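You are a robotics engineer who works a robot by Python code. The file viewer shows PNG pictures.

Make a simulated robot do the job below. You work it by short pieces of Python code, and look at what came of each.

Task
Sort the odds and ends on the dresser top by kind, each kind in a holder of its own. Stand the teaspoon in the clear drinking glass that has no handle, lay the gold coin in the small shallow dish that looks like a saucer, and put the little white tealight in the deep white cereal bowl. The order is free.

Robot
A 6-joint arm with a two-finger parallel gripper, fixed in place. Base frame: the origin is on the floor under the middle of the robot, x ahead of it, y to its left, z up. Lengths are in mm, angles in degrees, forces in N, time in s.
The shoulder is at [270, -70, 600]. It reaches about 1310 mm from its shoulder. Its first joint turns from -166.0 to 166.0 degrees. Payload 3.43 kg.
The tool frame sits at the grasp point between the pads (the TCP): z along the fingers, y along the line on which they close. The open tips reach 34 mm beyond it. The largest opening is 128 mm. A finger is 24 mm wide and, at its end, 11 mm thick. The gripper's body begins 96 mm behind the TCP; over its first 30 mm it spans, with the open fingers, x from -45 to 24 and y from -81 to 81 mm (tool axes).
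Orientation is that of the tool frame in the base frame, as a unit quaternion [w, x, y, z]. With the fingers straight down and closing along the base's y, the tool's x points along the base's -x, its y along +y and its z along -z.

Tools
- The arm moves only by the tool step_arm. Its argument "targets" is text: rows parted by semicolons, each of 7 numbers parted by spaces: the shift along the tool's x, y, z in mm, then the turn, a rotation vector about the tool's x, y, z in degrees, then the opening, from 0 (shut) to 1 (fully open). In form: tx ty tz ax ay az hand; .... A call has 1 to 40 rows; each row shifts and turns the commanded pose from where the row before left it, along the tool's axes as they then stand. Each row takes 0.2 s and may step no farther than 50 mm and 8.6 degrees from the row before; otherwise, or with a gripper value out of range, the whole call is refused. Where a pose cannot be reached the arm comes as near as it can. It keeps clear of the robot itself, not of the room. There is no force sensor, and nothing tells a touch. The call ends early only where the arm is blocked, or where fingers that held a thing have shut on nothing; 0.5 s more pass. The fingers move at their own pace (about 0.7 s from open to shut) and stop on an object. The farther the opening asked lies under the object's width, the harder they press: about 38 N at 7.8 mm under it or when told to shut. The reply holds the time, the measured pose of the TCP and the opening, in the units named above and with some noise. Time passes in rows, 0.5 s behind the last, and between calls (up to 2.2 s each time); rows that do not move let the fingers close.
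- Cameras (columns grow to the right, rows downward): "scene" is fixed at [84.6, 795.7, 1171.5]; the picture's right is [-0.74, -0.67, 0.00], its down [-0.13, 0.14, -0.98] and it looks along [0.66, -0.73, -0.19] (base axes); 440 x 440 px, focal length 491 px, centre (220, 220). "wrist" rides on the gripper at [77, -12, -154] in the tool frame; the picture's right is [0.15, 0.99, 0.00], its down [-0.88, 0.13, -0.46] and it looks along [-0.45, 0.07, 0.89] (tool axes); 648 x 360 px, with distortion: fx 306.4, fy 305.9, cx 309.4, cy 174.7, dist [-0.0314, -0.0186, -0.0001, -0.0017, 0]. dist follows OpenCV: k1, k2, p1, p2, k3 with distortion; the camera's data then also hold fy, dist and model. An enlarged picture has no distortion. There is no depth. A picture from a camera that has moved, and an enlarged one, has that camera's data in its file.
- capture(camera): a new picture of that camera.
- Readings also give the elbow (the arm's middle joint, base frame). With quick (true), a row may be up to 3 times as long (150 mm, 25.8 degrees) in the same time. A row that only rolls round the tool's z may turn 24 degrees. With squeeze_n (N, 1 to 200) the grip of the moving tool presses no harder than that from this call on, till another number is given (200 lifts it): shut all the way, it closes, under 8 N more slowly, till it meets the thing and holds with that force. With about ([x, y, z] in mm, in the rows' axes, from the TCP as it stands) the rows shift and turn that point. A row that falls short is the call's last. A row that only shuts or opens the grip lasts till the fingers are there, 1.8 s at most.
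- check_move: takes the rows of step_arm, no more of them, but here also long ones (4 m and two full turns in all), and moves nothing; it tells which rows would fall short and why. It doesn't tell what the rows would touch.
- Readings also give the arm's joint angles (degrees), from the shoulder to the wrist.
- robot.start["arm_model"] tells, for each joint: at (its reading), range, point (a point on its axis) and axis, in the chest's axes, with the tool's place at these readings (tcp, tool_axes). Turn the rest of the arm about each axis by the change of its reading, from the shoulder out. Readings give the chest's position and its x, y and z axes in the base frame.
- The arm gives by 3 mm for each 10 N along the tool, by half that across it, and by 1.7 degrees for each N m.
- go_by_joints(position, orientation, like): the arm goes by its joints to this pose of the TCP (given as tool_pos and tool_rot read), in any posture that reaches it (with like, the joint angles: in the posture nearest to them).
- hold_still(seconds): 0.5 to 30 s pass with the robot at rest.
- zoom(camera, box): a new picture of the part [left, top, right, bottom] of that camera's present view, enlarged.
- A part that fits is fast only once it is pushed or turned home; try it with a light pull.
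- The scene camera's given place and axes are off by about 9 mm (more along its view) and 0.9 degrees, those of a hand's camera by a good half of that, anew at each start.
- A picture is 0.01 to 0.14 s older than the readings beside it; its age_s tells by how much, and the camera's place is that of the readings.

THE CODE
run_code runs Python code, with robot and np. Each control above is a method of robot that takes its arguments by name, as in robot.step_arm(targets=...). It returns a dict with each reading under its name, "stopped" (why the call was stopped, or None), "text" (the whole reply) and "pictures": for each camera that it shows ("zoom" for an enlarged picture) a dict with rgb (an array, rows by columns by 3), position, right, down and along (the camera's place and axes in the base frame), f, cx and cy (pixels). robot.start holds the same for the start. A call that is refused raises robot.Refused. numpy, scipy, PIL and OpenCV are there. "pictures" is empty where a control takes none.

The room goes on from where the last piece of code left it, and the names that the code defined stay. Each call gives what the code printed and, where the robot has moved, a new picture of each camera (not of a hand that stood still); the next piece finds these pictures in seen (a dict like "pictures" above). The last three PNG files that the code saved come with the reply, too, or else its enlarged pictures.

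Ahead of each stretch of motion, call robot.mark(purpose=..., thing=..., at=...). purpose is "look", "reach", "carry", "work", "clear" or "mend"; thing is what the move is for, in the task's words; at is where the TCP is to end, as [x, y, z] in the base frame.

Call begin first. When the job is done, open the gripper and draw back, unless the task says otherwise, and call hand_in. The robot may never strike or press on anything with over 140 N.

Request:
begin()

```text
The code runs in /workdir/runs/start0.
clock: 0.0
tool_pos: [367.1, 446.5, 1161.2]
tool_rot: [0.0, 0.001, 1.0, 0.001]
opening: 127.9
joint angles: [-79.5, 5.9, 0.0, 58.7, 0.0, 115.2, 79.5]
elbow: [289.1, 34.3, 1166.6]
chest position: [271.4, 0.5, 598.7]
chest axes: [[1.0, 0.0, -0.0012], [0.0, 1.0, -0.0006], [0.0012, 0.0006, 1.0]]
at 0 s; pictures: scene, wrist
```

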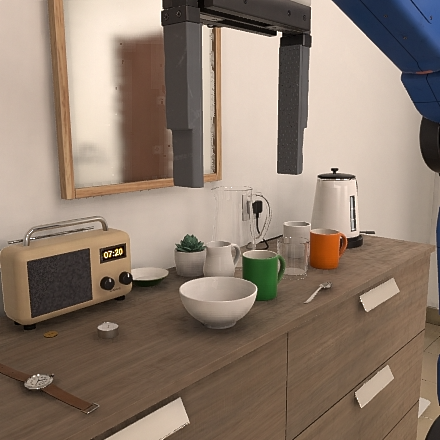

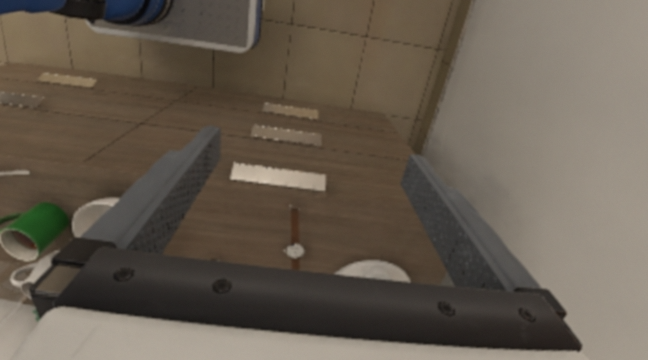

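```python
import json
for k,v in robot.start.items():
    if k!='pictures': print(k, v)
for c,p in robot.start['pictures'].items():
    print(c,{k:v for k,v in p.items() if k!='rgb'}, p['rgb'].shape)
from PIL import Image
z1=robot.zoom(camera='scene',box=[0,220,180,400])
z2=robot.zoom(camera='scene',box=[170,160,370,360])
print(z1['text'])
print({k:v for k,v in z1['pictures']['zoom'].items() if k!='rgb'}, z1['pictures']['zoom']['rgb'].shape)
```

```text
stopped None
text clock: 0.0
tool_pos: [367.1, 446.5, 1161.2]
tool_rot: [0.0, 0.001, 1.0, 0.001]
opening: 127.9
joint angles: [-79.5, 5.9, 0.0, 58.7, 0.0, 115.2, 79.5]
elbow: [289.1, 34.3, 1166.6]
chest position: [271.4, 0.5, 598.7]
chest axes: [[1.0, 0.0, -0.0012], [0.0, 1.0, -0.0006], [0.0012, 0.0006, 1.0]]
clock 0.0
tool_pos [367.1, 446.5, 1161.2]
tool_rot [0.0, 0.001, 1.0, 0.001]
opening 127.9
joint angles [-79.5, 5.9, 0.0, 58.7, 0.0, 115.2, 79.5]
elbow [289.1, 34.3, 1166.6]
chest position [271.4, 0.5, 598.7]
chest axes [[1.0, 0.0, -0.0012], [0.0, 1.0, -0.0006], [0.0012, 0.0006, 1.0]]
arm_model {'at': [-79.5, 5.91, 0.0, 58.71, -0.02, 115.2, 79.5], 'range': [[-164.0, 164.0], [-84.0, 118.0], [0.0, 0.0], [2.0, 147.0], [-164.0, 164.0], [-115.0, 115.0], [-172.0, 172.0]], 'point': [[-0.5, -70.3, -163.5], [-0.7, -70.3, 1.5], [2.3, -53.1, 172.3], [17.5, 31.1, 566.3], [39.5, 150.8, 673.8], [93.9, 445.3, 816.2], [94.1, 445.5, 746.2]], 'axis': [[0.0012, 0.0006, -1.0], [-0.9833, 0.1822, -0.0011], [0.0, 0.0, 0.0], [-0.9833, 0.1822, -0.0011], [0.1641, 0.8881, 0.4293], [-0.9832, 0.1823, -0.0013], [0.002, 0.0036, -1.0]], 'slides': [False, False, False, False, False, False, False], 'tcp': [94.4, 446.2, 565.2], 'tool_axes': [[-1.0, 0.0001, -0.002], [0.0001, 1.0, 0.0036], [0.002, 0.0036, -1.0]]}
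scene {'position': array([  84.6,  795.7, 1171.5]), 'right': array([-0.7431, -0.6692,  0.    ]), 'down': array([-0.1272,  0.1413, -0.9818]), 'along': array([ 0.657 , -0.7296, -0.1901]), 'f': 490.8, 'cx': 220.0, 'cy': 220.0, 'age_s': 0.085} (440, 440, 3)
wrist {'position': array([ 289.8,  434.8, 1315.3]), 'right': array([-0.1468,  0.9891,  0.0018]), 'down': array([0.8803, 0.1298, 0.4562]), 'along': array([ 0.4511,  0.0685, -0.8898]), 'f': 306.4, 'cx': 309.4, 'cy': 174.7, 'fy': 305.9, 'dist': array([-0.0314, -0.0186, -0.0001, -0.0017,  0.    ]), 'model': 'radial', 'age_s': 0.047} (360, 648, 3)
2.44 times; it has an f, cx and cy of its own
{'position': array([  84.6,  795.7, 1171.5]), 'right': array([-0.7431, -0.6692,  0.    ]), 'down': array([-0.1272,  0.1413, -0.9818]), 'along': array([ 0.657 , -0.7296, -0.1901]), 'f': 1199.7, 'cx': 537.8, 'cy': -0.0, 'age_s': 0.085} (440, 440, 3)
at 0 s; pictures: 002_zoom.png, 003_zoom.png
```

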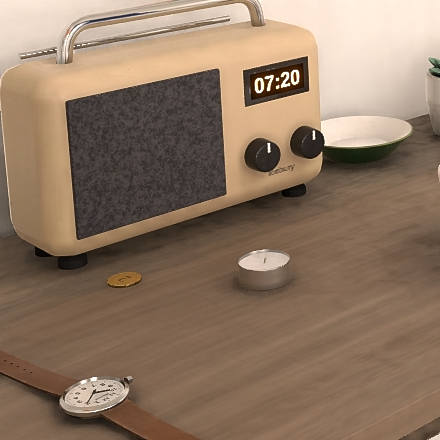

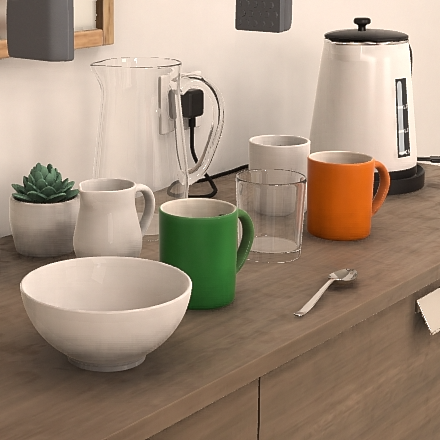

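```python
import cv2
def zm(cam,box,name=None):
    r=robot.zoom(camera=cam,box=box); p=r['pictures']['zoom']
    if name:
        im=Image.fromarray(p['rgb']); im=im.resize((im.width*2,im.height*2),Image.LANCZOS); im.save(name)
    return p
A=zm('wrist',[0,140,216,320],'a.png')
B=zm('wrist',[200,150,380,290],'b.png')
C=zm('scene',[0,340,110,440],'c.png')
for p in (A,B,C): print({k:v for k,v in p.items() if k!='rgb'},p['rgb'].shape)
```

```text
{'position': array([ 289.8,  434.8, 1315.3]), 'right': array([-0.1468,  0.9891,  0.0018]), 'down': array([0.8803, 0.1298, 0.4562]), 'along': array([ 0.4511,  0.0685, -0.8898]), 'f': 562.7, 'cx': 718.9, 'cy': 67.6, 'age_s': 0.047} (359, 648, 3)
{'position': array([ 289.8,  434.8, 1315.3]), 'right': array([-0.1468,  0.9891,  0.0018]), 'down': array([0.8803, 0.1298, 0.4562]), 'along': array([ 0.4511,  0.0685, -0.8898]), 'f': 778.9, 'cx': 373.5, 'cy': 63.0, 'age_s': 0.047} (359, 648, 3)
{'position': array([  84.6,  795.7, 1171.5]), 'right': array([-0.7431, -0.6692,  0.    ]), 'down': array([-0.1272,  0.1413, -0.9818]), 'along': array([ 0.657 , -0.7296, -0.1901]), 'f': 1963.2, 'cx': 880.0, 'cy': -440.0, 'age_s': 0.085} (440, 440, 3)
at 0 s; pictures: a.png, b.png, c.png
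```

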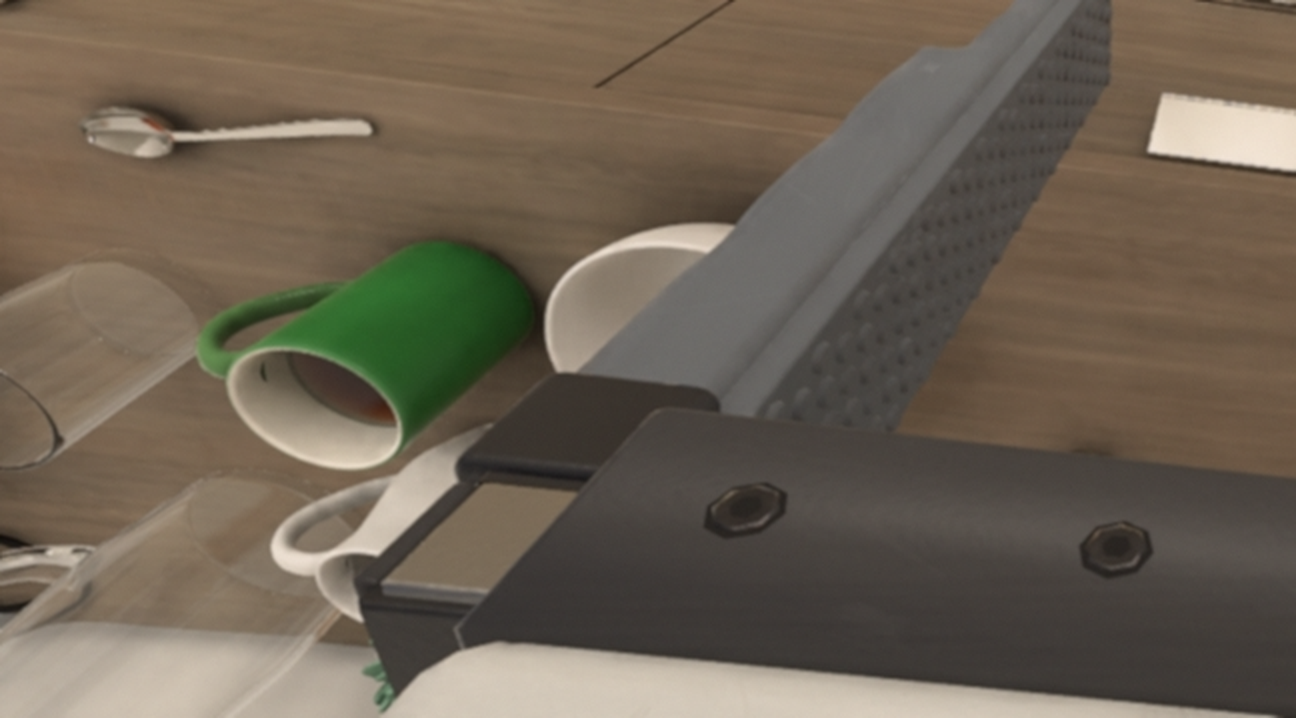

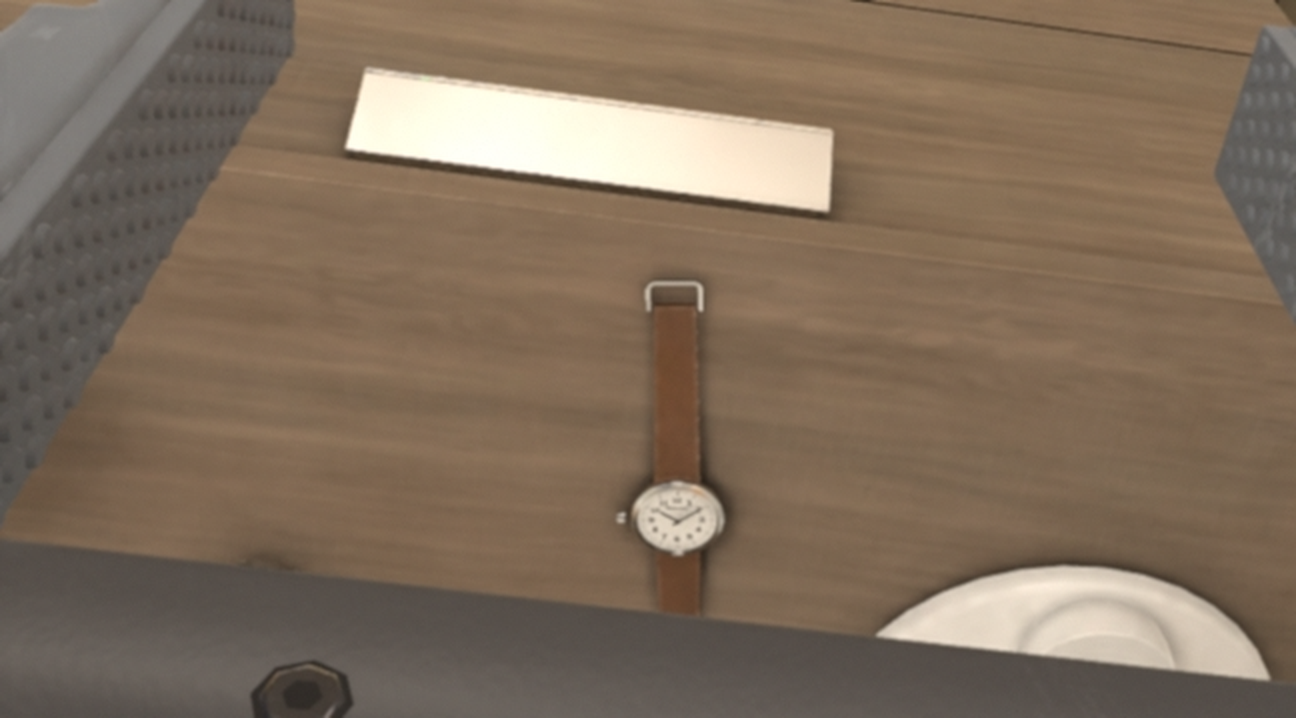

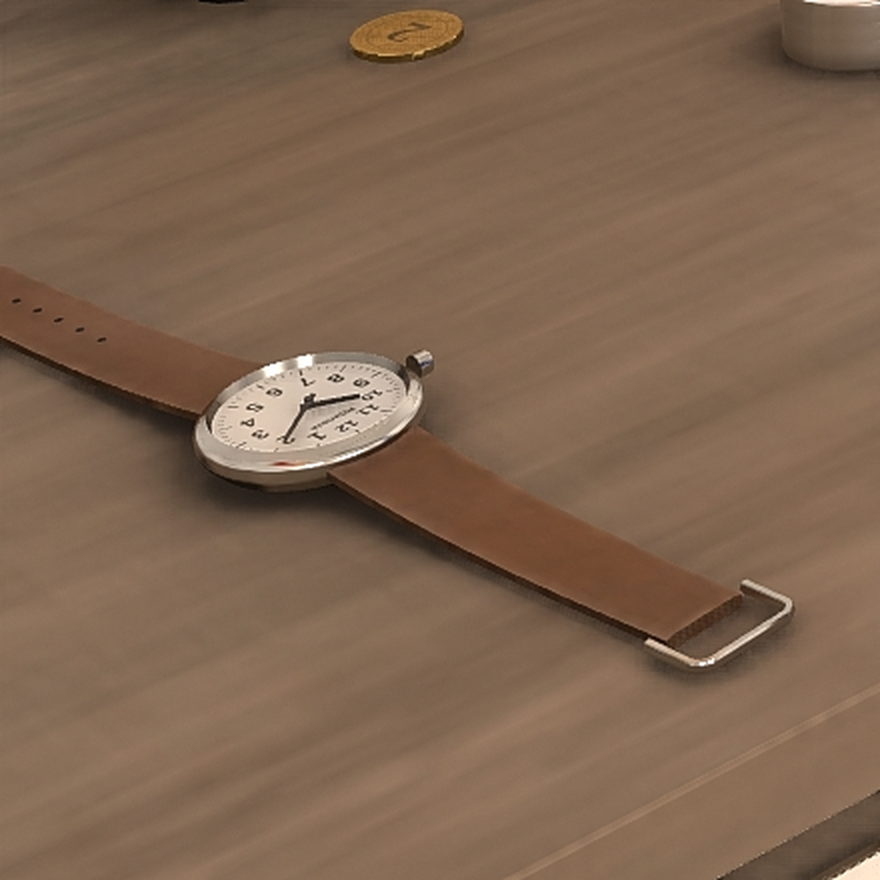

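```python
def ray(p,u,v,s=1):
    # s: scale of picture shown
    u=u/s; v=v/s
    if 'dist' in p and p.get('dist') is not None:
        K=np.array([[p['f'],0,p['cx']],[0,p['fy'],p['cy']],[0,0,1]])
        x,y=cv2.undistortPoints(np.array([[[u,v]]],float),K,np.array(p['dist']))[0,0]
    else:
        x=(u-p['cx'])/p['f']; y=(v-p['cy'])/p['f']
    d=np.array(p['along'])+x*np.array(p['right'])+y*np.array(p['down'])
    return np.array(p['position'],float), d/np.linalg.norm(d)
def tri(*rs):
    M=np.zeros((3,3));b=np.zeros(3)
    for o,d in rs:
        P=np.eye(3)-np.outer(d,d); M+=P; b+=P@o
    X=np.linalg.solve(M,b)
    return X.round(1),[round(float(np.linalg.norm(np.cross(X-o,d))),1) for o,d in rs]
def onz(r,z):
    o,d=r; return (o+d*(z-o[2])/d[2]).round(1)
def proj(p,X,s=1):
    X=np.atleast_2d(X)-np.array(p['position'])
    c=np.stack([X@p['right'],X@p['down'],X@p['along']],1)
    if 'dist' in p and p.get('dist') is not None:
        K=np.array([[p['f'],0,p['cx']],[0,p['fy'],p['cy']],[0,0,1]])
        uv=cv2.projectPoints(c,np.zeros(3),np.zeros(3),K,np.array(p['dist']))[0][:,0]
    else:
        uv=c[:,:2]/c[:,2:]*p['f']+[p['cx'],p['cy']]
    return uv*s
print('watch ctr',tri(ray(B,677,519,2),ray(C,308,403,2)))
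print('crown',tri(ray(B,621,518,2),ray(C,423,360,2)))
print('buckle',tri(ray(B,650,285,2),ray(C,790,603,2)),tri(ray(B,701,285,2),ray(C,700,665,2)))
D=zm('scene',[270,220,360,310],'a.png')
E=zm('scene',[100,225,210,335],'b.png')
F=zm('wrist',[300,220,460,320],'c.png')
```

```text
watch ctr (array([747.1, 472.4, 792.4]), [1.3, 1.3])
crown (array([750.5, 447.8, 790.7]), [2.3, 2.3])
buckle (array([631.7, 445.8, 787. ]), [2.8, 2.8]) (array([629.2, 466. , 785.7]), [3.1, 3.1])
at 0 s; pictures: a.png, b.png, c.png
```

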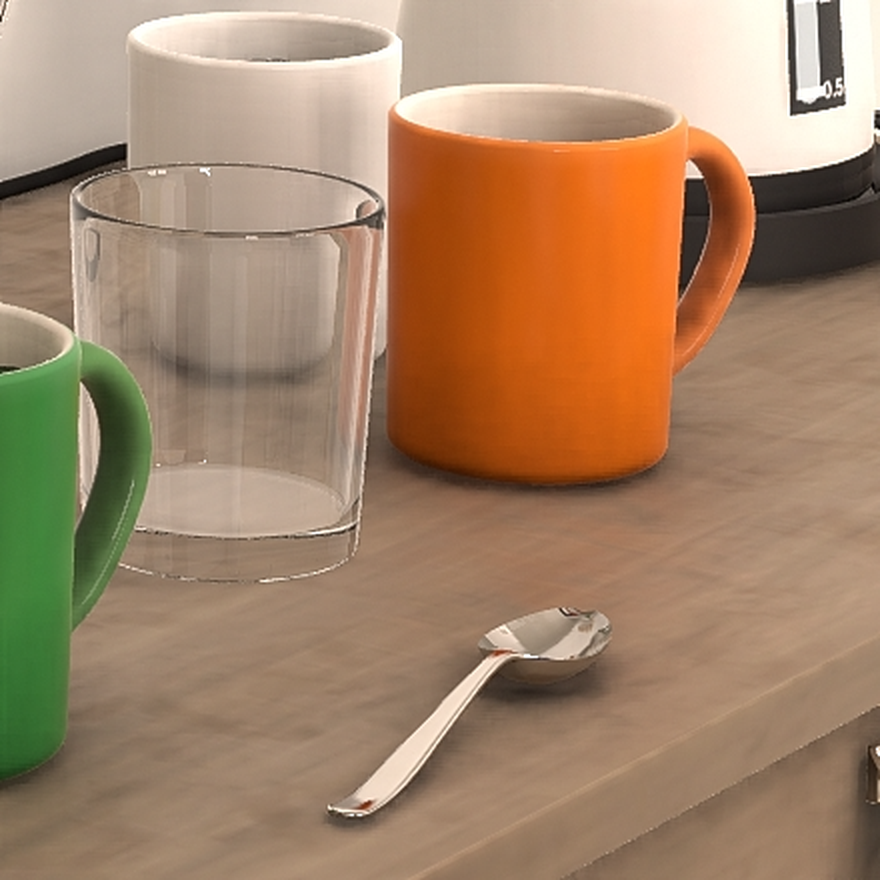

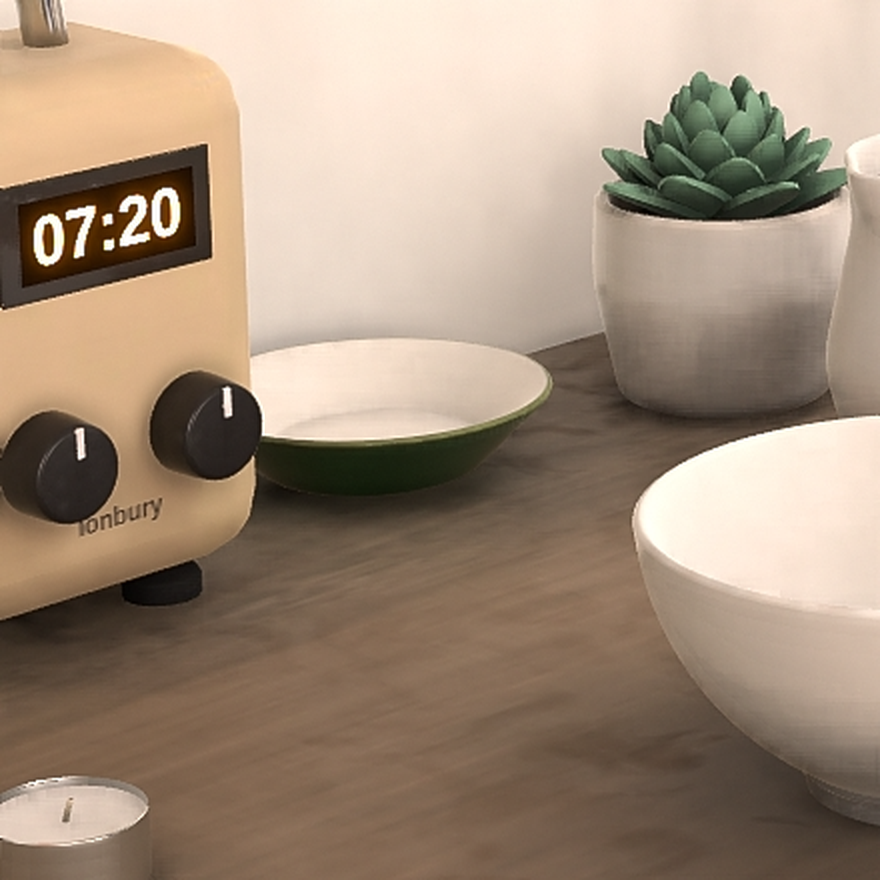

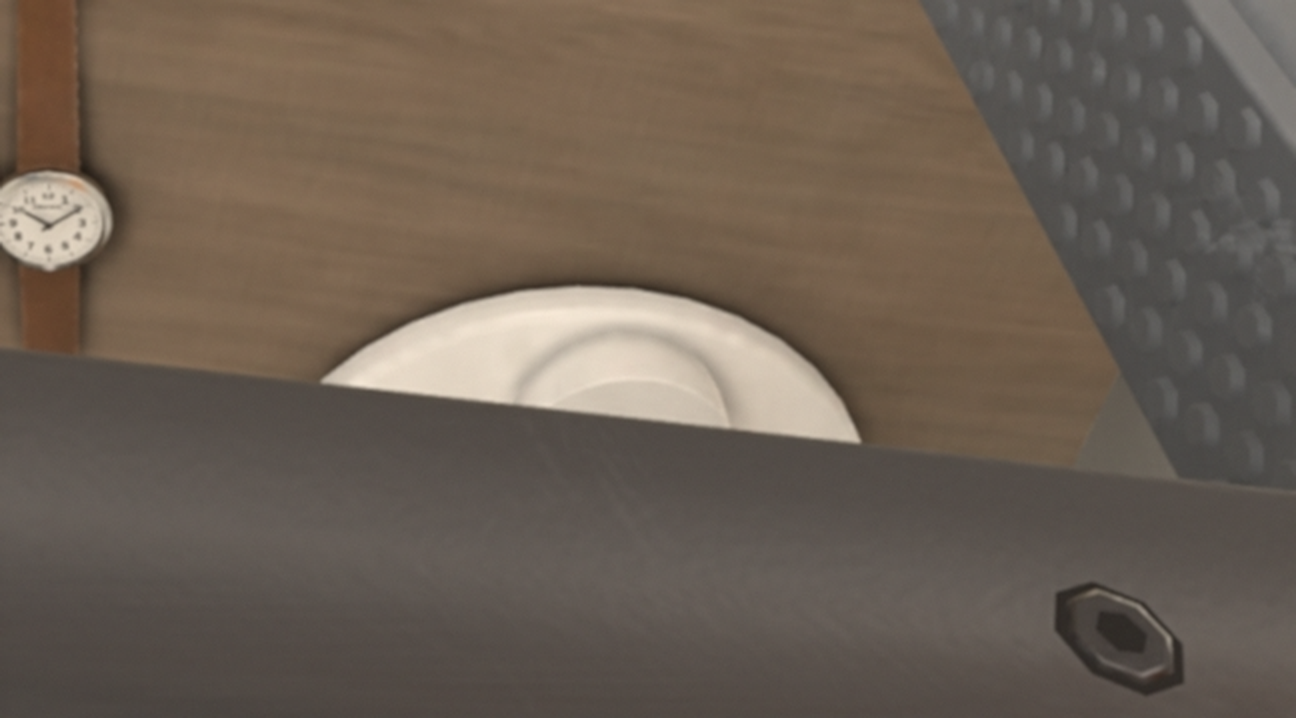

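```python
S0=robot.start['pictures']['scene']; W0=robot.start['pictures']['wrist']
Z1=z1['pictures']['zoom']; Z2=z2['pictures']['zoom']
print('spoon end',tri(ray(A,372,127,2),ray(D,343,813,2)))
print('spoon neck',tri(ray(A,173,137,2),ray(D,500,655,2)))
print('spoon tip',tri(ray(A,83,128,2),ray(D,585,609,2)))
print('green rim',tri(ray(A,315,408,2),ray(Z2,198,208)))
print('glass floor',tri(ray(A,135,310,2),ray(D,230,500,2)))
print('drawer gap',tri(ray(A,596,86,2),ray(Z2,260,378)))
H=783
print('coin',onz(ray(C,407,34,2),H+2),onz(ray(C,350,44,2),H+2),onz(ray(C,464,25,2),H+2))
print('tealight top',onz(ray(Z1,264,260),H+16),onz(ray(Z1,238,261),H+16),onz(ray(Z1,290,258),H+16))
print('saucer', onz(ray(E,385,390,2),H+22),onz(ray(E,552,380,2),H+22),onz(ray(E,370,494,2),H))
print('bowl', onz(ray(Z2,105,286),H+65),onz(ray(Z2,21,286),H+65),onz(ray(Z2,191,286),H+65),onz(ray(Z2,107,372),H))
print('radio feet',onz(ray(Z1,72,266),H),onz(ray(Z1,293,194),H),onz(ray(Z1,45,254),H))
print('glass',onz(ray(D,235,581,2),H),onz(ray(D,360,545,2),H))
print('orange',onz(ray(D,528,485,2),H),onz(ray(D,668,450,2),H))
print('plant',onz(ray(E,730,418,2),H))
print('wall',onz(ray(E,570,342,2),H))
print('green',onz(ray(Z2,197,309),H))
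print('kettle',onz(ray(Z2,385,195),H))
```

```text
spoon end (array([625.9, -73.7, 793.8]), [4.5, 4.5])
spoon neck (array([ 641. , -166.2,  803.4]), [4.0, 4.0])
spoon tip (array([ 642.1, -208.6,  804. ]), [3.7, 3.7])
green rim (array([730.4, -51. , 888.2]), [2.7, 2.7])
glass floor (array([ 754.9, -221.8,  806.3]), [4.8, 4.8])
drawer gap (array([599.9,  26.7, 768.3]), [3.9, 3.9])
coin [900.2 365.4 785. ] [905.  377.2 785. ] [894.9 353.7 785. ]
tealight top [823.4 290.6 799. ] [836.6 305.2 799. ] [811.6 274.9 799. ]
saucer [1010.5   37.   805. ] [979.5  -5.2 805. ] [986.6  63.6 783. ]
bowl [714.  103.5 848. ] [770.7 154.5 848. ] [656.   51.3 848. ] [684.8 133.2 783. ]
radio feet [958.5 378.  783. ] [962.2 160.7 783. ] [997.7 381.  783. ]
glass [ 750.4 -227.1  783. ] [ 743.  -275.9  783. ]
orange [ 738.1 -355.2  783. ] [ 726.1 -412.7  783. ]
plant [959.1 -63.8 783. ]
wall [1061.8  -87.6  783. ]
green [722.4 -45.8 783. ]
kettle [ 807.5 -604.8  783. ]
at 0 s; pictures: none, as the robot has not moved
```

```python
import time
def mosaic(cam,scale=4):
    base=robot.capture(camera=cam); p0=base['pictures'][cam]
    h,w=p0['rgb'].shape[:2]
    f=p0['f']*scale
    mx,my=(40,25) if cam=='wrist' else (0,0)
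    W,Hh=int((w+2*mx)*scale),int((h+2*my)*scale)
    cx,cy=(p0['cx']+mx)*scale,(p0['cy']+my)*scale
    acc=np.zeros((Hh,W,3),np.float32); wt=np.zeros((Hh,W),np.float32)
    n=scale+1
    bw,bh=w/scale,h/scale
    for i in range(n):
        for j in range(n):
            l=(w-bw)*i/(n-1); t=(h-bh)*j/(n-1)
            p=robot.zoom(camera=cam,box=[l,t,l+bw,t+bh])['pictures']['zoom']
            s=f/p['f']
            M=np.array([[s,0,cx-s*p['cx']+0.5*s-0.5],[0,s,cy-s*p['cy']+0.5*s-0.5]])
            hh,ww=p['rgb'].shape[:2]
            wy=np.minimum(np.arange(hh),np.arange(hh)[::-1])[:,None]; wx=np.minimum(np.arange(ww),np.arange(ww)[::-1])[None]
            m=np.clip(np.minimum(wx,wy)-1,0,40).astype(np.float32)
            mm=cv2.warpAffine(m,M,(W,Hh))
            acc+=cv2.warpAffine(p['rgb'].astype(np.float32),M,(W,Hh),flags=cv2.INTER_CUBIC,borderMode=cv2.BORDER_REPLICATE)*mm[...,None]; wt+=mm
    rgb=np.clip(acc/np.maximum(wt,1e-6)[...,None],0,255).astype(np.uint8)
    return dict(rgb=rgb,f=f,cx=cx,cy=cy,position=p0['position'],right=p0['right'],down=p0['down'],along=p0['along'],read={k:v for k,v in base.items() if k!='pictures'})
def crop(p,box,s,name=None,grid=None):
    l,t,r,b=[int(v) for v in box]
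    im=Image.fromarray(p['rgb']).crop((l,t,r,b)).resize((int((r-l)*s),int((b-t)*s)),Image.LANCZOS)
    q=dict(p); q.update(rgb=np.array(im),f=p['f']*s,cx=(p['cx']-l)*s,cy=(p['cy']-t)*s)
    if name: im.save(name)
    return q
t=time.time()
MW0=mosaic('wrist',4); print(time.time()-t, MW0['read'])
MS0=mosaic('scene',5); print(time.time()-t)
crop(MW0,[0,0,2912,1640],0.5,'a.png')
crop(MS0,[0,0,2200,2200],0.6,'b.png')
G=crop(MS0,[750,0,1650,1000],1,'c.png')
```

```text
12.273430824279785 {'stopped': None, 'text': 'taken', 'taken': ''}
27.36152696609497
at 0 s; pictures: a.png, b.png, c.png
```

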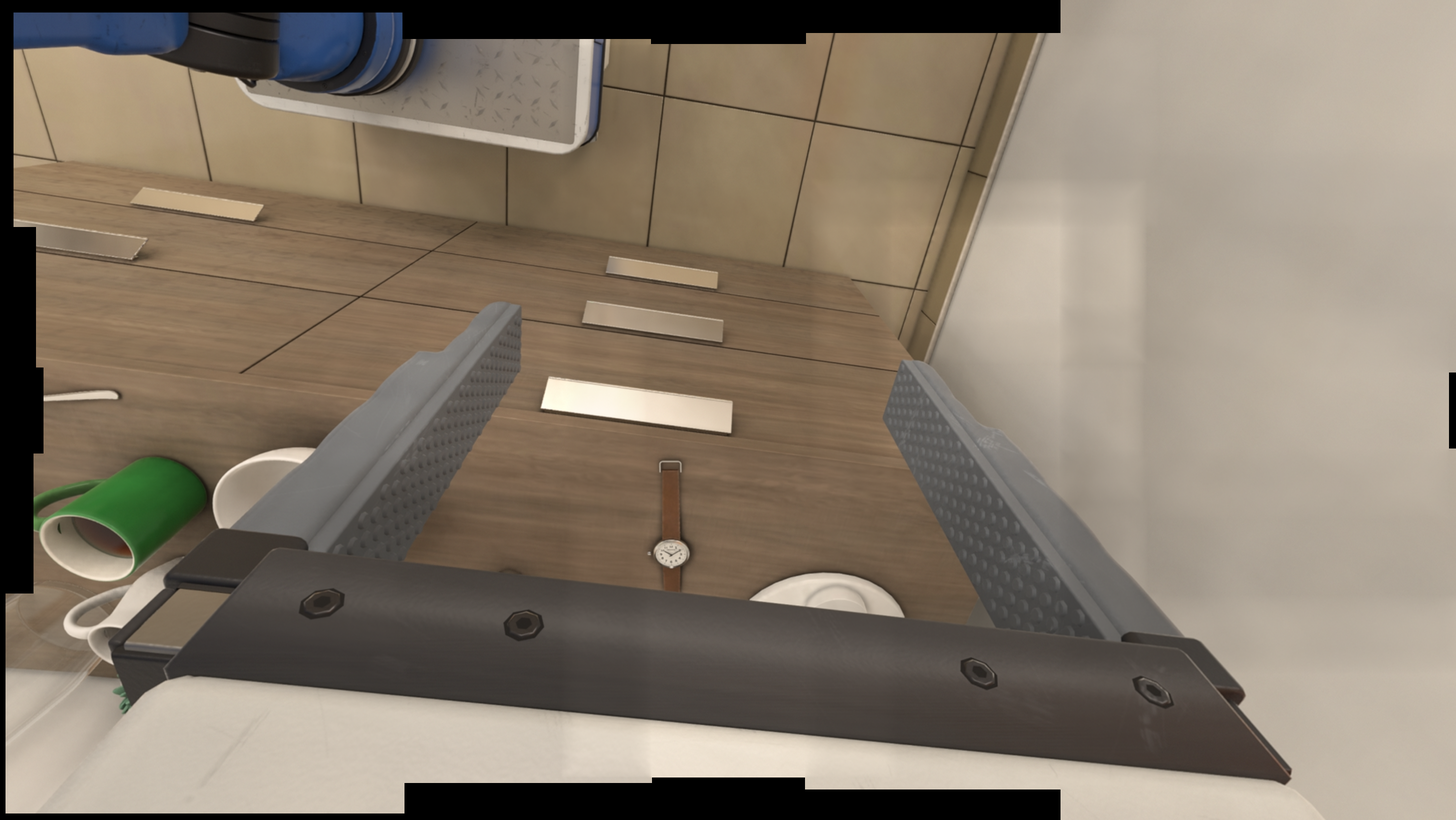

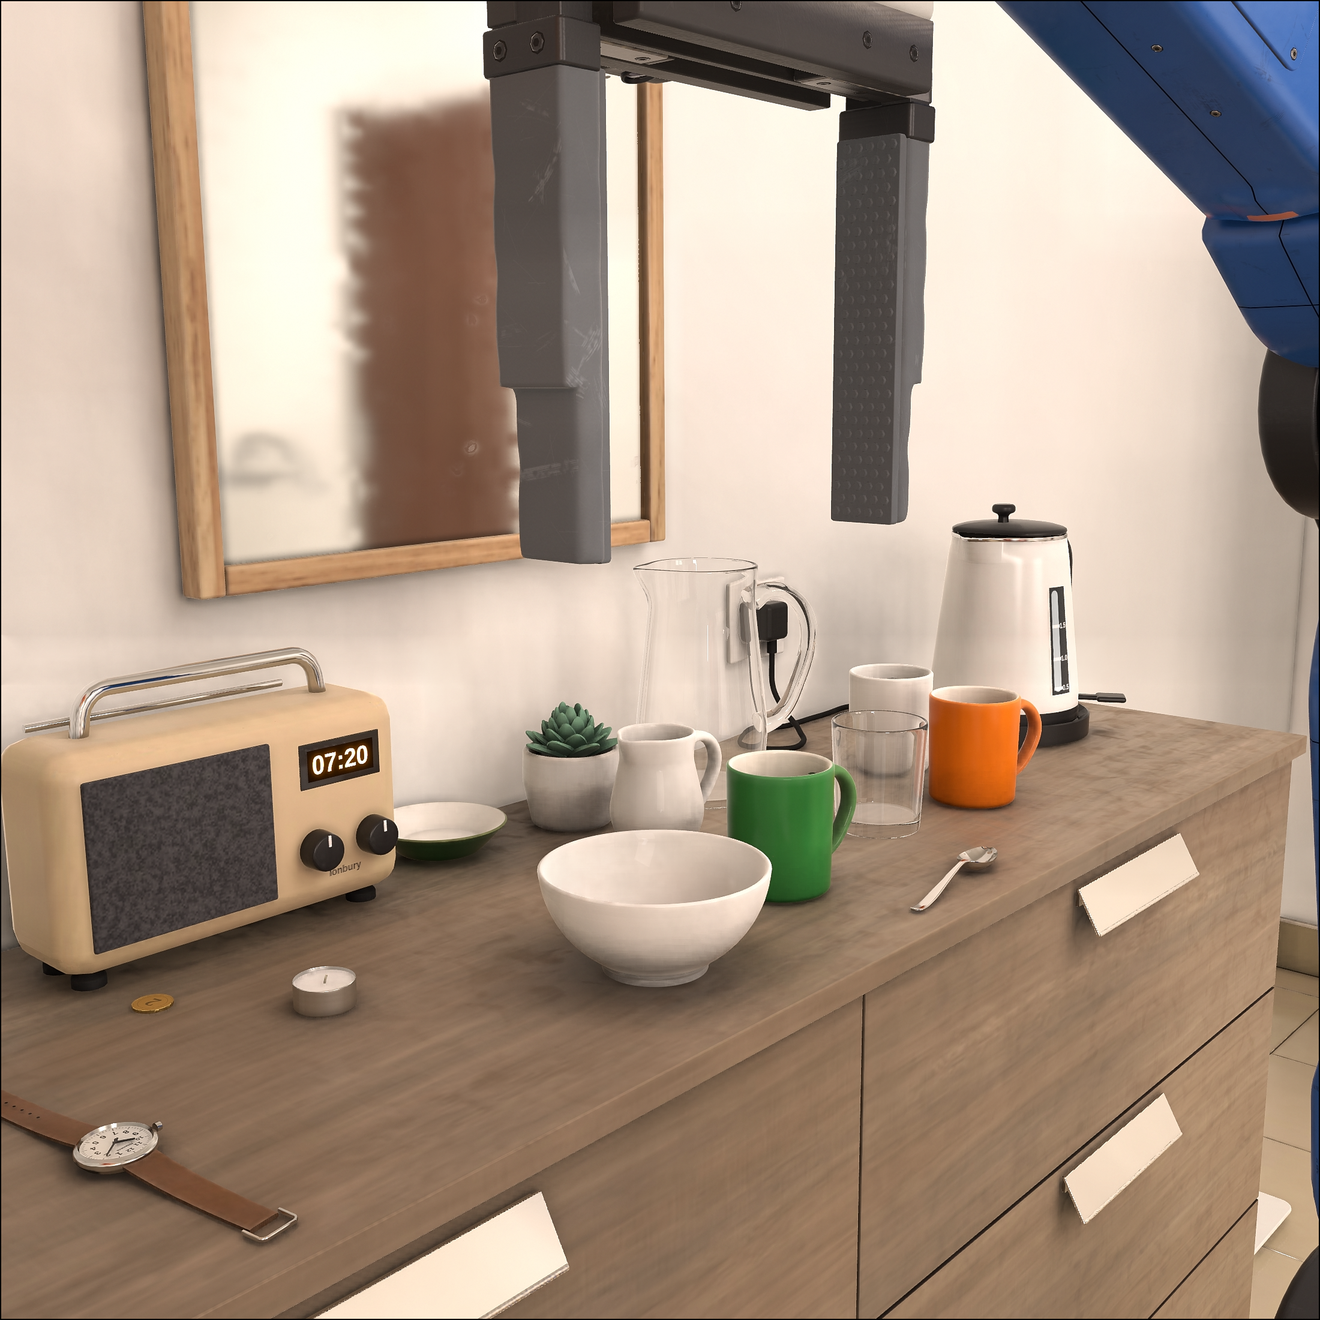

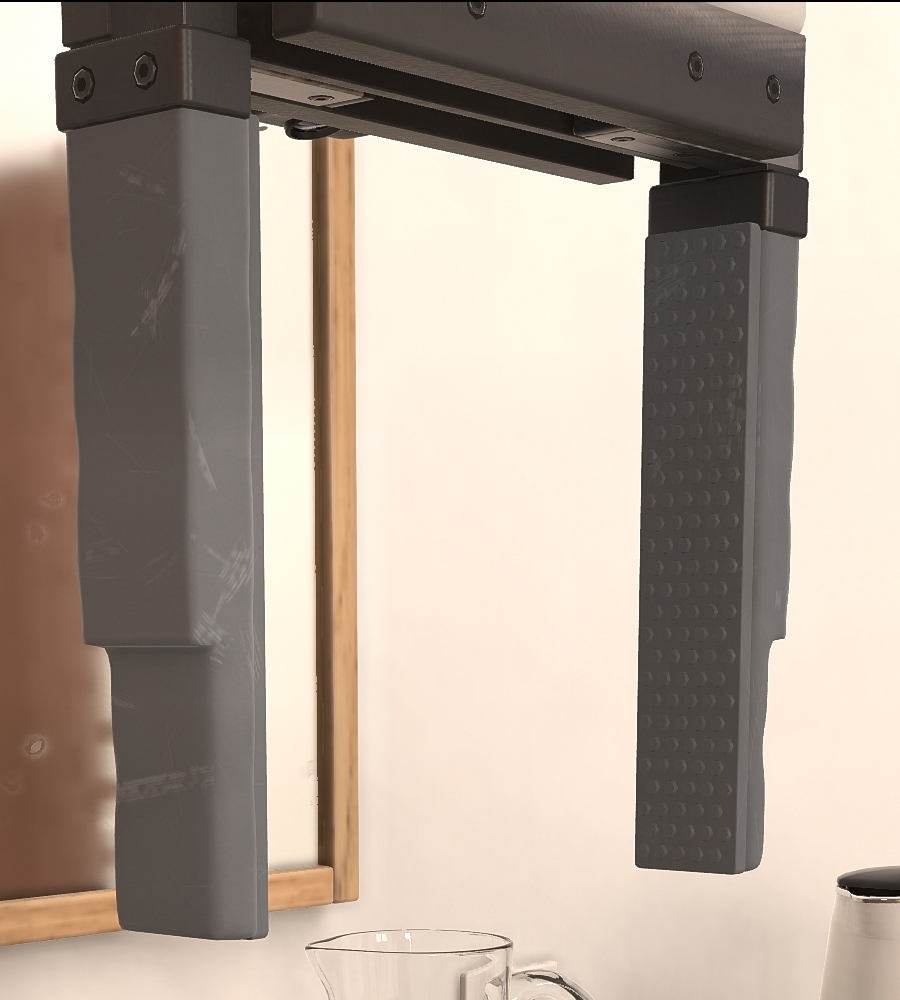

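```python
from scipy.spatial.transform import Rotation as Rot, Slerp
from scipy.interpolate import PchipInterpolator
def q2R(q): return Rot.from_quat([q[1],q[2],q[3],q[0]])
RD=Rot.from_matrix(np.diag([-1.,1,-1]))
class St: pass
st=St(); st.p=np.array(robot.start['tool_pos'],float); st.R=q2R(robot.start['tool_rot']); st.h=1.0; st.last=robot.start
MW0['read']=robot.start; MS0['read']=robot.start
def plan(wps,vmax=42,wmax=7.5,nmin=3):
    # wps: list of (pos,R,hand); smooth path through them with eased ends
    P=[st.p]+[np.array(w[0],float) for w in wps]; Rs=[st.R]+[w[1] for w in wps]; Hs=[st.h]+[w[2] for w in wps]
    d=[max(np.linalg.norm(P[i+1]-P[i])/vmax,np.degrees((Rs[i].inv()*Rs[i+1]).magnitude())/wmax,1e-3) for i in range(len(wps))]
    s=np.r_[0,np.cumsum(d)]
    fp=PchipInterpolator(s,np.array(P)); fh=lambda x:np.interp(x,s,Hs)
    frv=PchipInterpolator(s,np.array([(Rs[0].inv()*r).as_rotvec() for r in Rs]))
    n=max(nmin,int(np.ceil(s[-1]))+2)
    while True:
        k=np.arange(n); w=np.minimum(1,np.minimum((k+0.8)/2.5,(n-1-k+0.6)/2.8)); x=np.cumsum(w)/w.sum()*s[-1]; x=np.clip(x,0,s[-1])
        rows=[];p,R=st.p,st.R;ok=True;poses=[]
        for xi in x:
            p2=fp(xi);R2=Rs[0]*Rot.from_rotvec(frv(xi))
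            t=R.inv().apply(p2-p); a=np.degrees((R.inv()*R2).as_rotvec())
            if np.linalg.norm(t)>min(49,vmax*1.15) or np.linalg.norm(a)>min(8.5,wmax*1.15): ok=False
            rows.append(list(t)+list(a)+[fh(xi)]);p,R=p2,R2;poses.append((p2,R2,fh(xi)))
        if ok: break
        n+=1
    return rows,poses
def txt(rows): return '; '.join(' '.join('%.4f'%v for v in r) for r in rows)
def report(r):
    e=np.array(r['tool_pos'])-st.p; er=np.degrees((q2R(r['tool_rot'])*st.R.inv()).as_rotvec())
    print('t',r['clock'],'stopped',r['stopped'],'pos',r['tool_pos'],'err',e.round(1),'roterr',er.round(2),'open',r['opening'],'q',r['joint angles'])
def go(wps,extra=[],**kw):
    sq={k:kw.pop(k) for k in list(kw) if k=='squeeze_n'}
    rows,poses=plan(wps,**kw); rows=rows+extra
    r=robot.step_arm(targets=txt(rows),**sq)
    st.p,st.R,_=poses[-1]; st.h=rows[-1][6]; st.last=r
    report(r)
    if r['stopped']: print(r['text']); st.p=np.array(r['tool_pos'],float); st.R=q2R(r['tool_rot'])
    return r
def chk(wps,**kw):
    rows,poses=plan(wps,**kw); print(len(rows),robot.check_move(targets=txt(rows))['text'])
chk([([775,305,1000],RD,0.6)])
chk([([775,305,1000],RD,0.6),([820,290,825],RD,0.6)])
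def tool2base(read,X): return np.array(read['tool_pos'])+q2R(read['tool_rot']).apply(X)
tips=np.array([[12,-64,34],[-12,-64,34],[12,64,34],[-12,64,34],[12,75,34],[-12,75,34]])
print(proj(G,tool2base(robot.start,tips)).round(1))
print(proj(MW0,tool2base(robot.start,tips),0.5).round(1))
```

```text
13 every row is in reach
20 every row is in reach
[[730.3 852.6]
 [631.5 845.5]
 [285.8 904.9]
 [181.7 894.1]
 [237.6 910.6]
 [133.4 899.3]]
[[503.7 287.6]
 [503.3 356.9]
 [896.1 343.8]
 [875.8 407.5]
 [928.2 348.4]
 [906.4 411.6]]
at 0 s; pictures: scene, wrist
```

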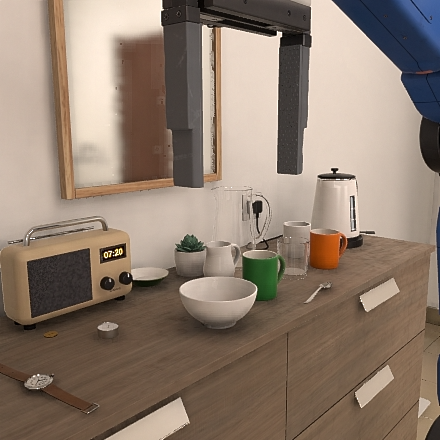

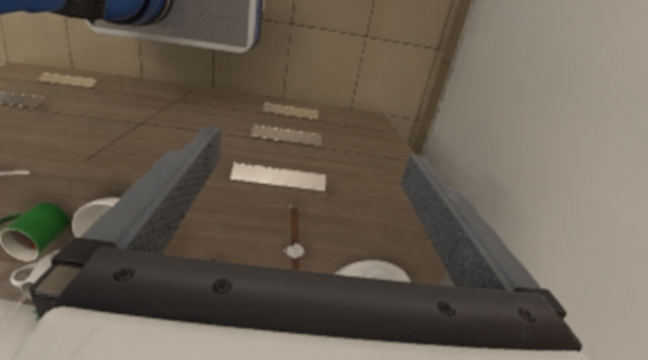

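```python
robot.mark(purpose='reach',thing='little white tealight',at=[820,290,825])
r=go([([780,300,985],RD,0.6)])
MW1=mosaic('wrist',4); MW1['read']=r
MS1=mosaic('scene',5); MS1['read']=r
crop(MW1,[0,0,2912,1640],0.5,'a.png')
crop(MS1,[0,0,2200,2200],0.6,'b.png')
```

```text
t 4.2 stopped None pos [778.4, 303.1, 986.4] err [-1.6  3.1  1.4] roterr [-0.    0.11  0.34] open 76.7 q [-36.2, 10.2, 0.0, 75.1, 0.1, 94.6, 35.9]
at 4 s; pictures: scene, wrist, a.png, b.png
```

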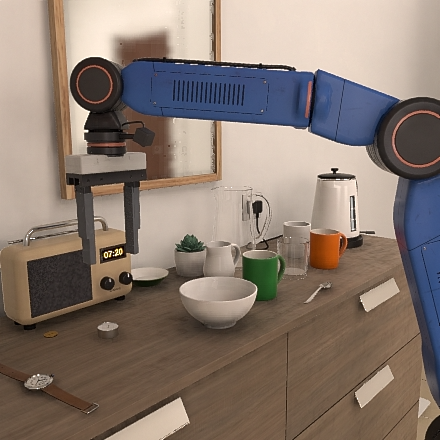

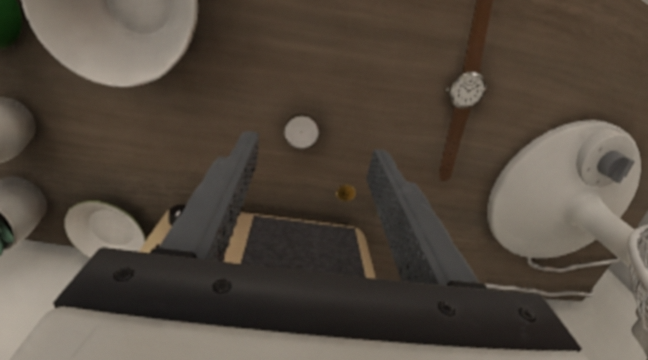

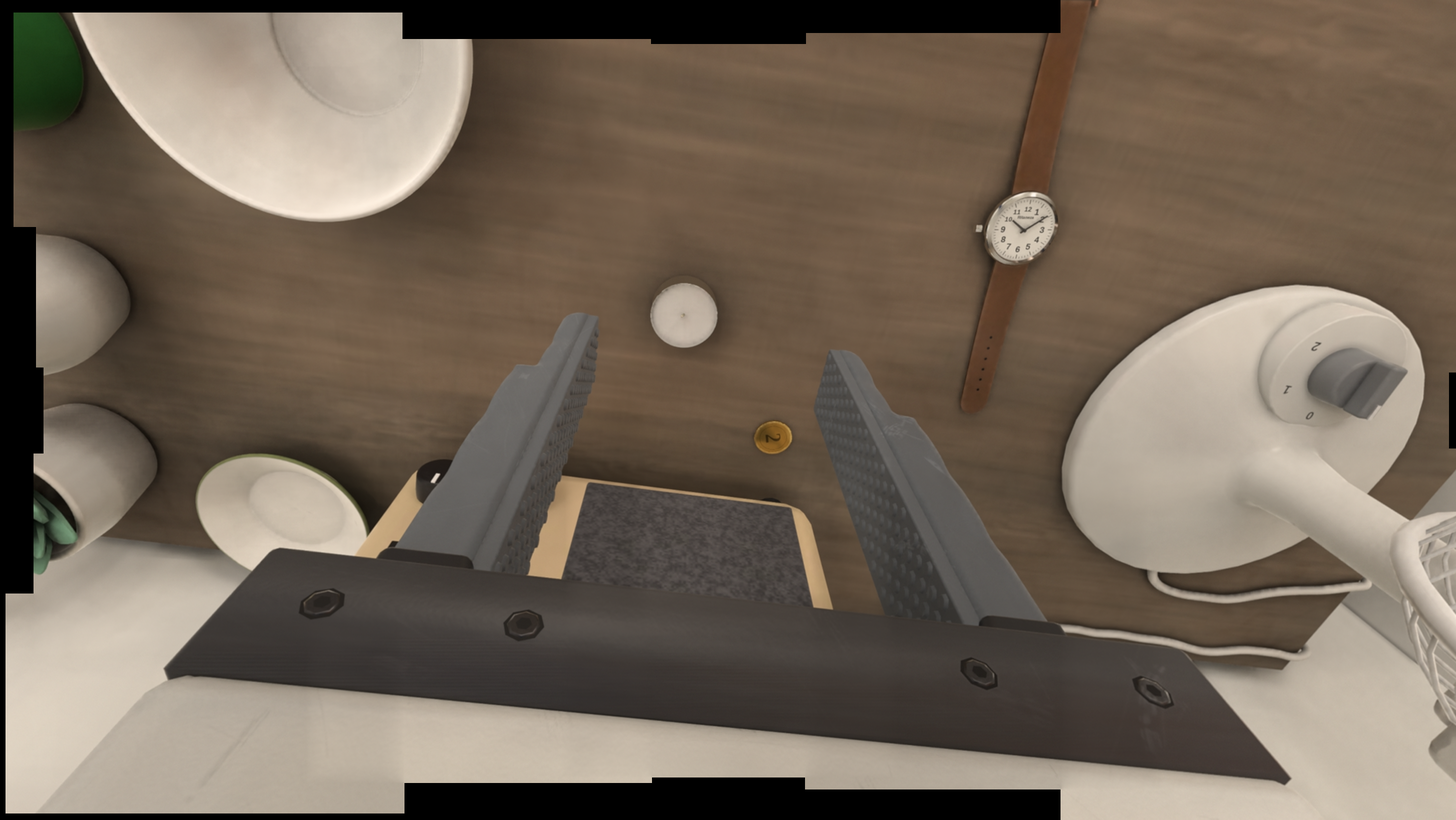

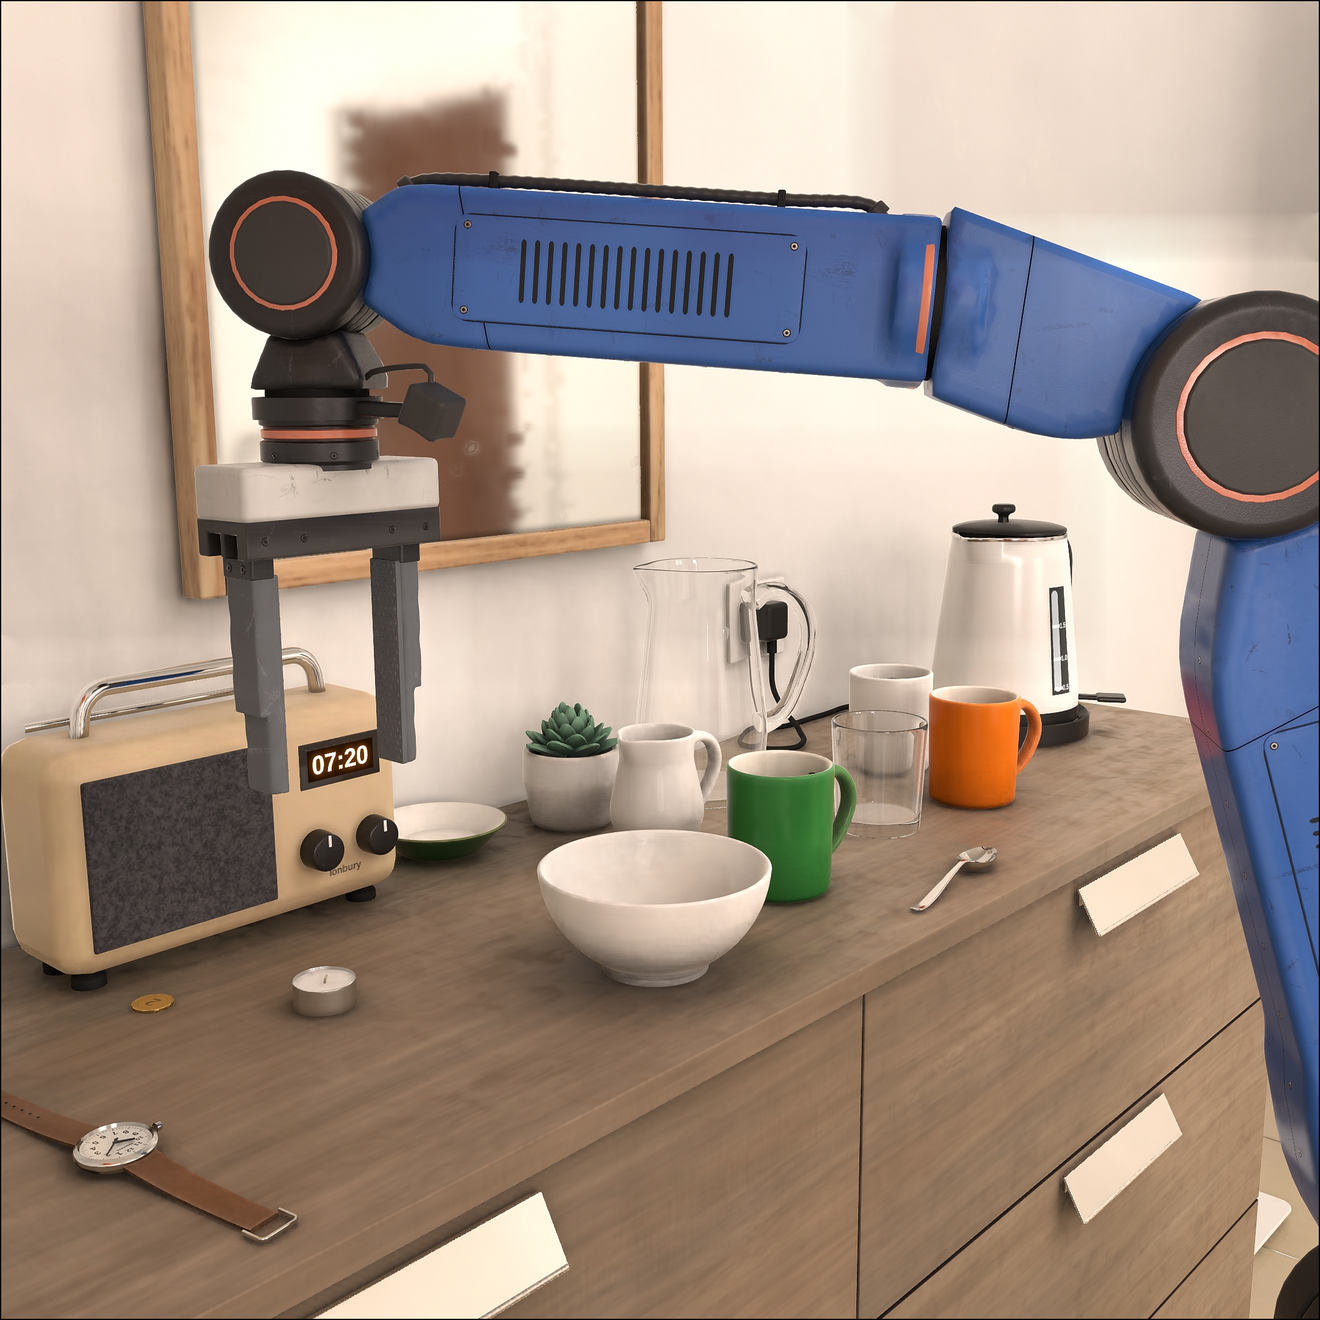

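```python
for i in range(3):
    p=robot.capture(camera='wrist')['pictures']['wrist']; print(p['position'],p['right'],p['down'],p['along'])
print(MW1['position'],MW1['right'],r['tool_rot'],r['chest position'],r['chest axes'])
from PIL import ImageDraw
def sheet(items,name,half=40,s=5,cols=3):
    # items: (pic,u,v,label); tiles with ticks every 10 px of the mosaic
    n=len(items); T=2*half*s; rows=(n+cols-1)//cols
    S=Image.new('RGB',(cols*(T+6),rows*(T+6)))
    for i,(p,u,v,lab) in enumerate(items):
        l,t=int(round(u))-half,int(round(v))-half
        im=Image.fromarray(p['rgb']).crop((l,t,l+2*half,t+2*half)).resize((T,T),Image.BICUBIC)
        a=np.array(im).astype(float); lo,hi=np.percentile(a,[0.3,99.7]); im=Image.fromarray(np.clip((a-lo)/(hi-lo)*255,0,255).astype(np.uint8))
        d=ImageDraw.Draw(im); step=10 if half<=50 else 20
        for x in range((l//step+1)*step,l+2*half,step):
            d.line([((x-l)*s,0),((x-l)*s,6)],fill='cyan'); d.text(((x-l)*s-10,7),str(x),fill='cyan')
            for y in range((t//step+1)*step,t+2*half,step): d.point([((x-l)*s,(y-t)*s),((x-l)*s-1,(y-t)*s),((x-l)*s,(y-t)*s-1),((x-l)*s-1,(y-t)*s-1)],fill='cyan')
        for y in range((t//step+1)*step,t+2*half,step):
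            d.line([(0,(y-t)*s),(6,(y-t)*s)],fill='cyan'); d.text((8,(y-t)*s-5),str(y),fill='cyan')
        cx,cy=(u-l)*s,(v-t)*s
        d.line([(cx-7,cy),(cx+7,cy)],fill='red'); d.line([(cx,cy-7),(cx,cy+7)],fill='red')
        d.text((T//2,T-14),lab,fill='yellow')
        S.paste(im,((i%cols)*(T+6),(i//cols)*(T+6)))
    S.save(name)
sheet([(MW0,1042,610,'W0 +x-y'),(MW0,1040,744,'W0 -x-y'),(MW0,1806,724,'W0 +x+y'),(MW0,1768,836,'W0 -x+y'),
       (MW1,1196,634,'W1 +x-y'),(MW1,1188,760,'W1 -x-y'),(MW1,1656,702,'W1 +x+y'),(MW1,1630,818,'W1 -x+y')],'a.png',cols=4,s=4)
k=1/0.6
sheet([(MS0,1485,873,'S0 +x-y'),(MS0,1385,866,'S0 -x-y'),(MS0,1018,936,'S0 +x+y'),(MS1,404*k,762*k,'S1 +x-y'),(MS1,378*k,757*k,'S1 -x-y'),(MS1,289*k,791*k,'S1 +x+y')],'b.png')
```

```text
[ 701.6  289.6 1139.9] [-0.1523  0.9884  0.0039] [0.8803 0.1338 0.4551] [ 0.4493  0.0727 -0.8904]
[ 701.6  289.6 1139.9] [-0.1523  0.9884  0.0039] [0.8803 0.1338 0.4551] [ 0.4493  0.0727 -0.8904]
[ 701.6  289.6 1139.9] [-0.1523  0.9884  0.0039] [0.8803 0.1338 0.4551] [ 0.4493  0.0727 -0.8904]
[ 701.6  289.6 1139.9] [-0.1523  0.9884  0.0039] [-0.001, -0.003, 1.0, 0.0] [271.7, 0.4, 598.6] [[1.0, 0.0, -0.0016], [0.0, 1.0, -0.0003], [0.0016, 0.0003, 1.0]]
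at 4 s; pictures: a.png, b.png
```

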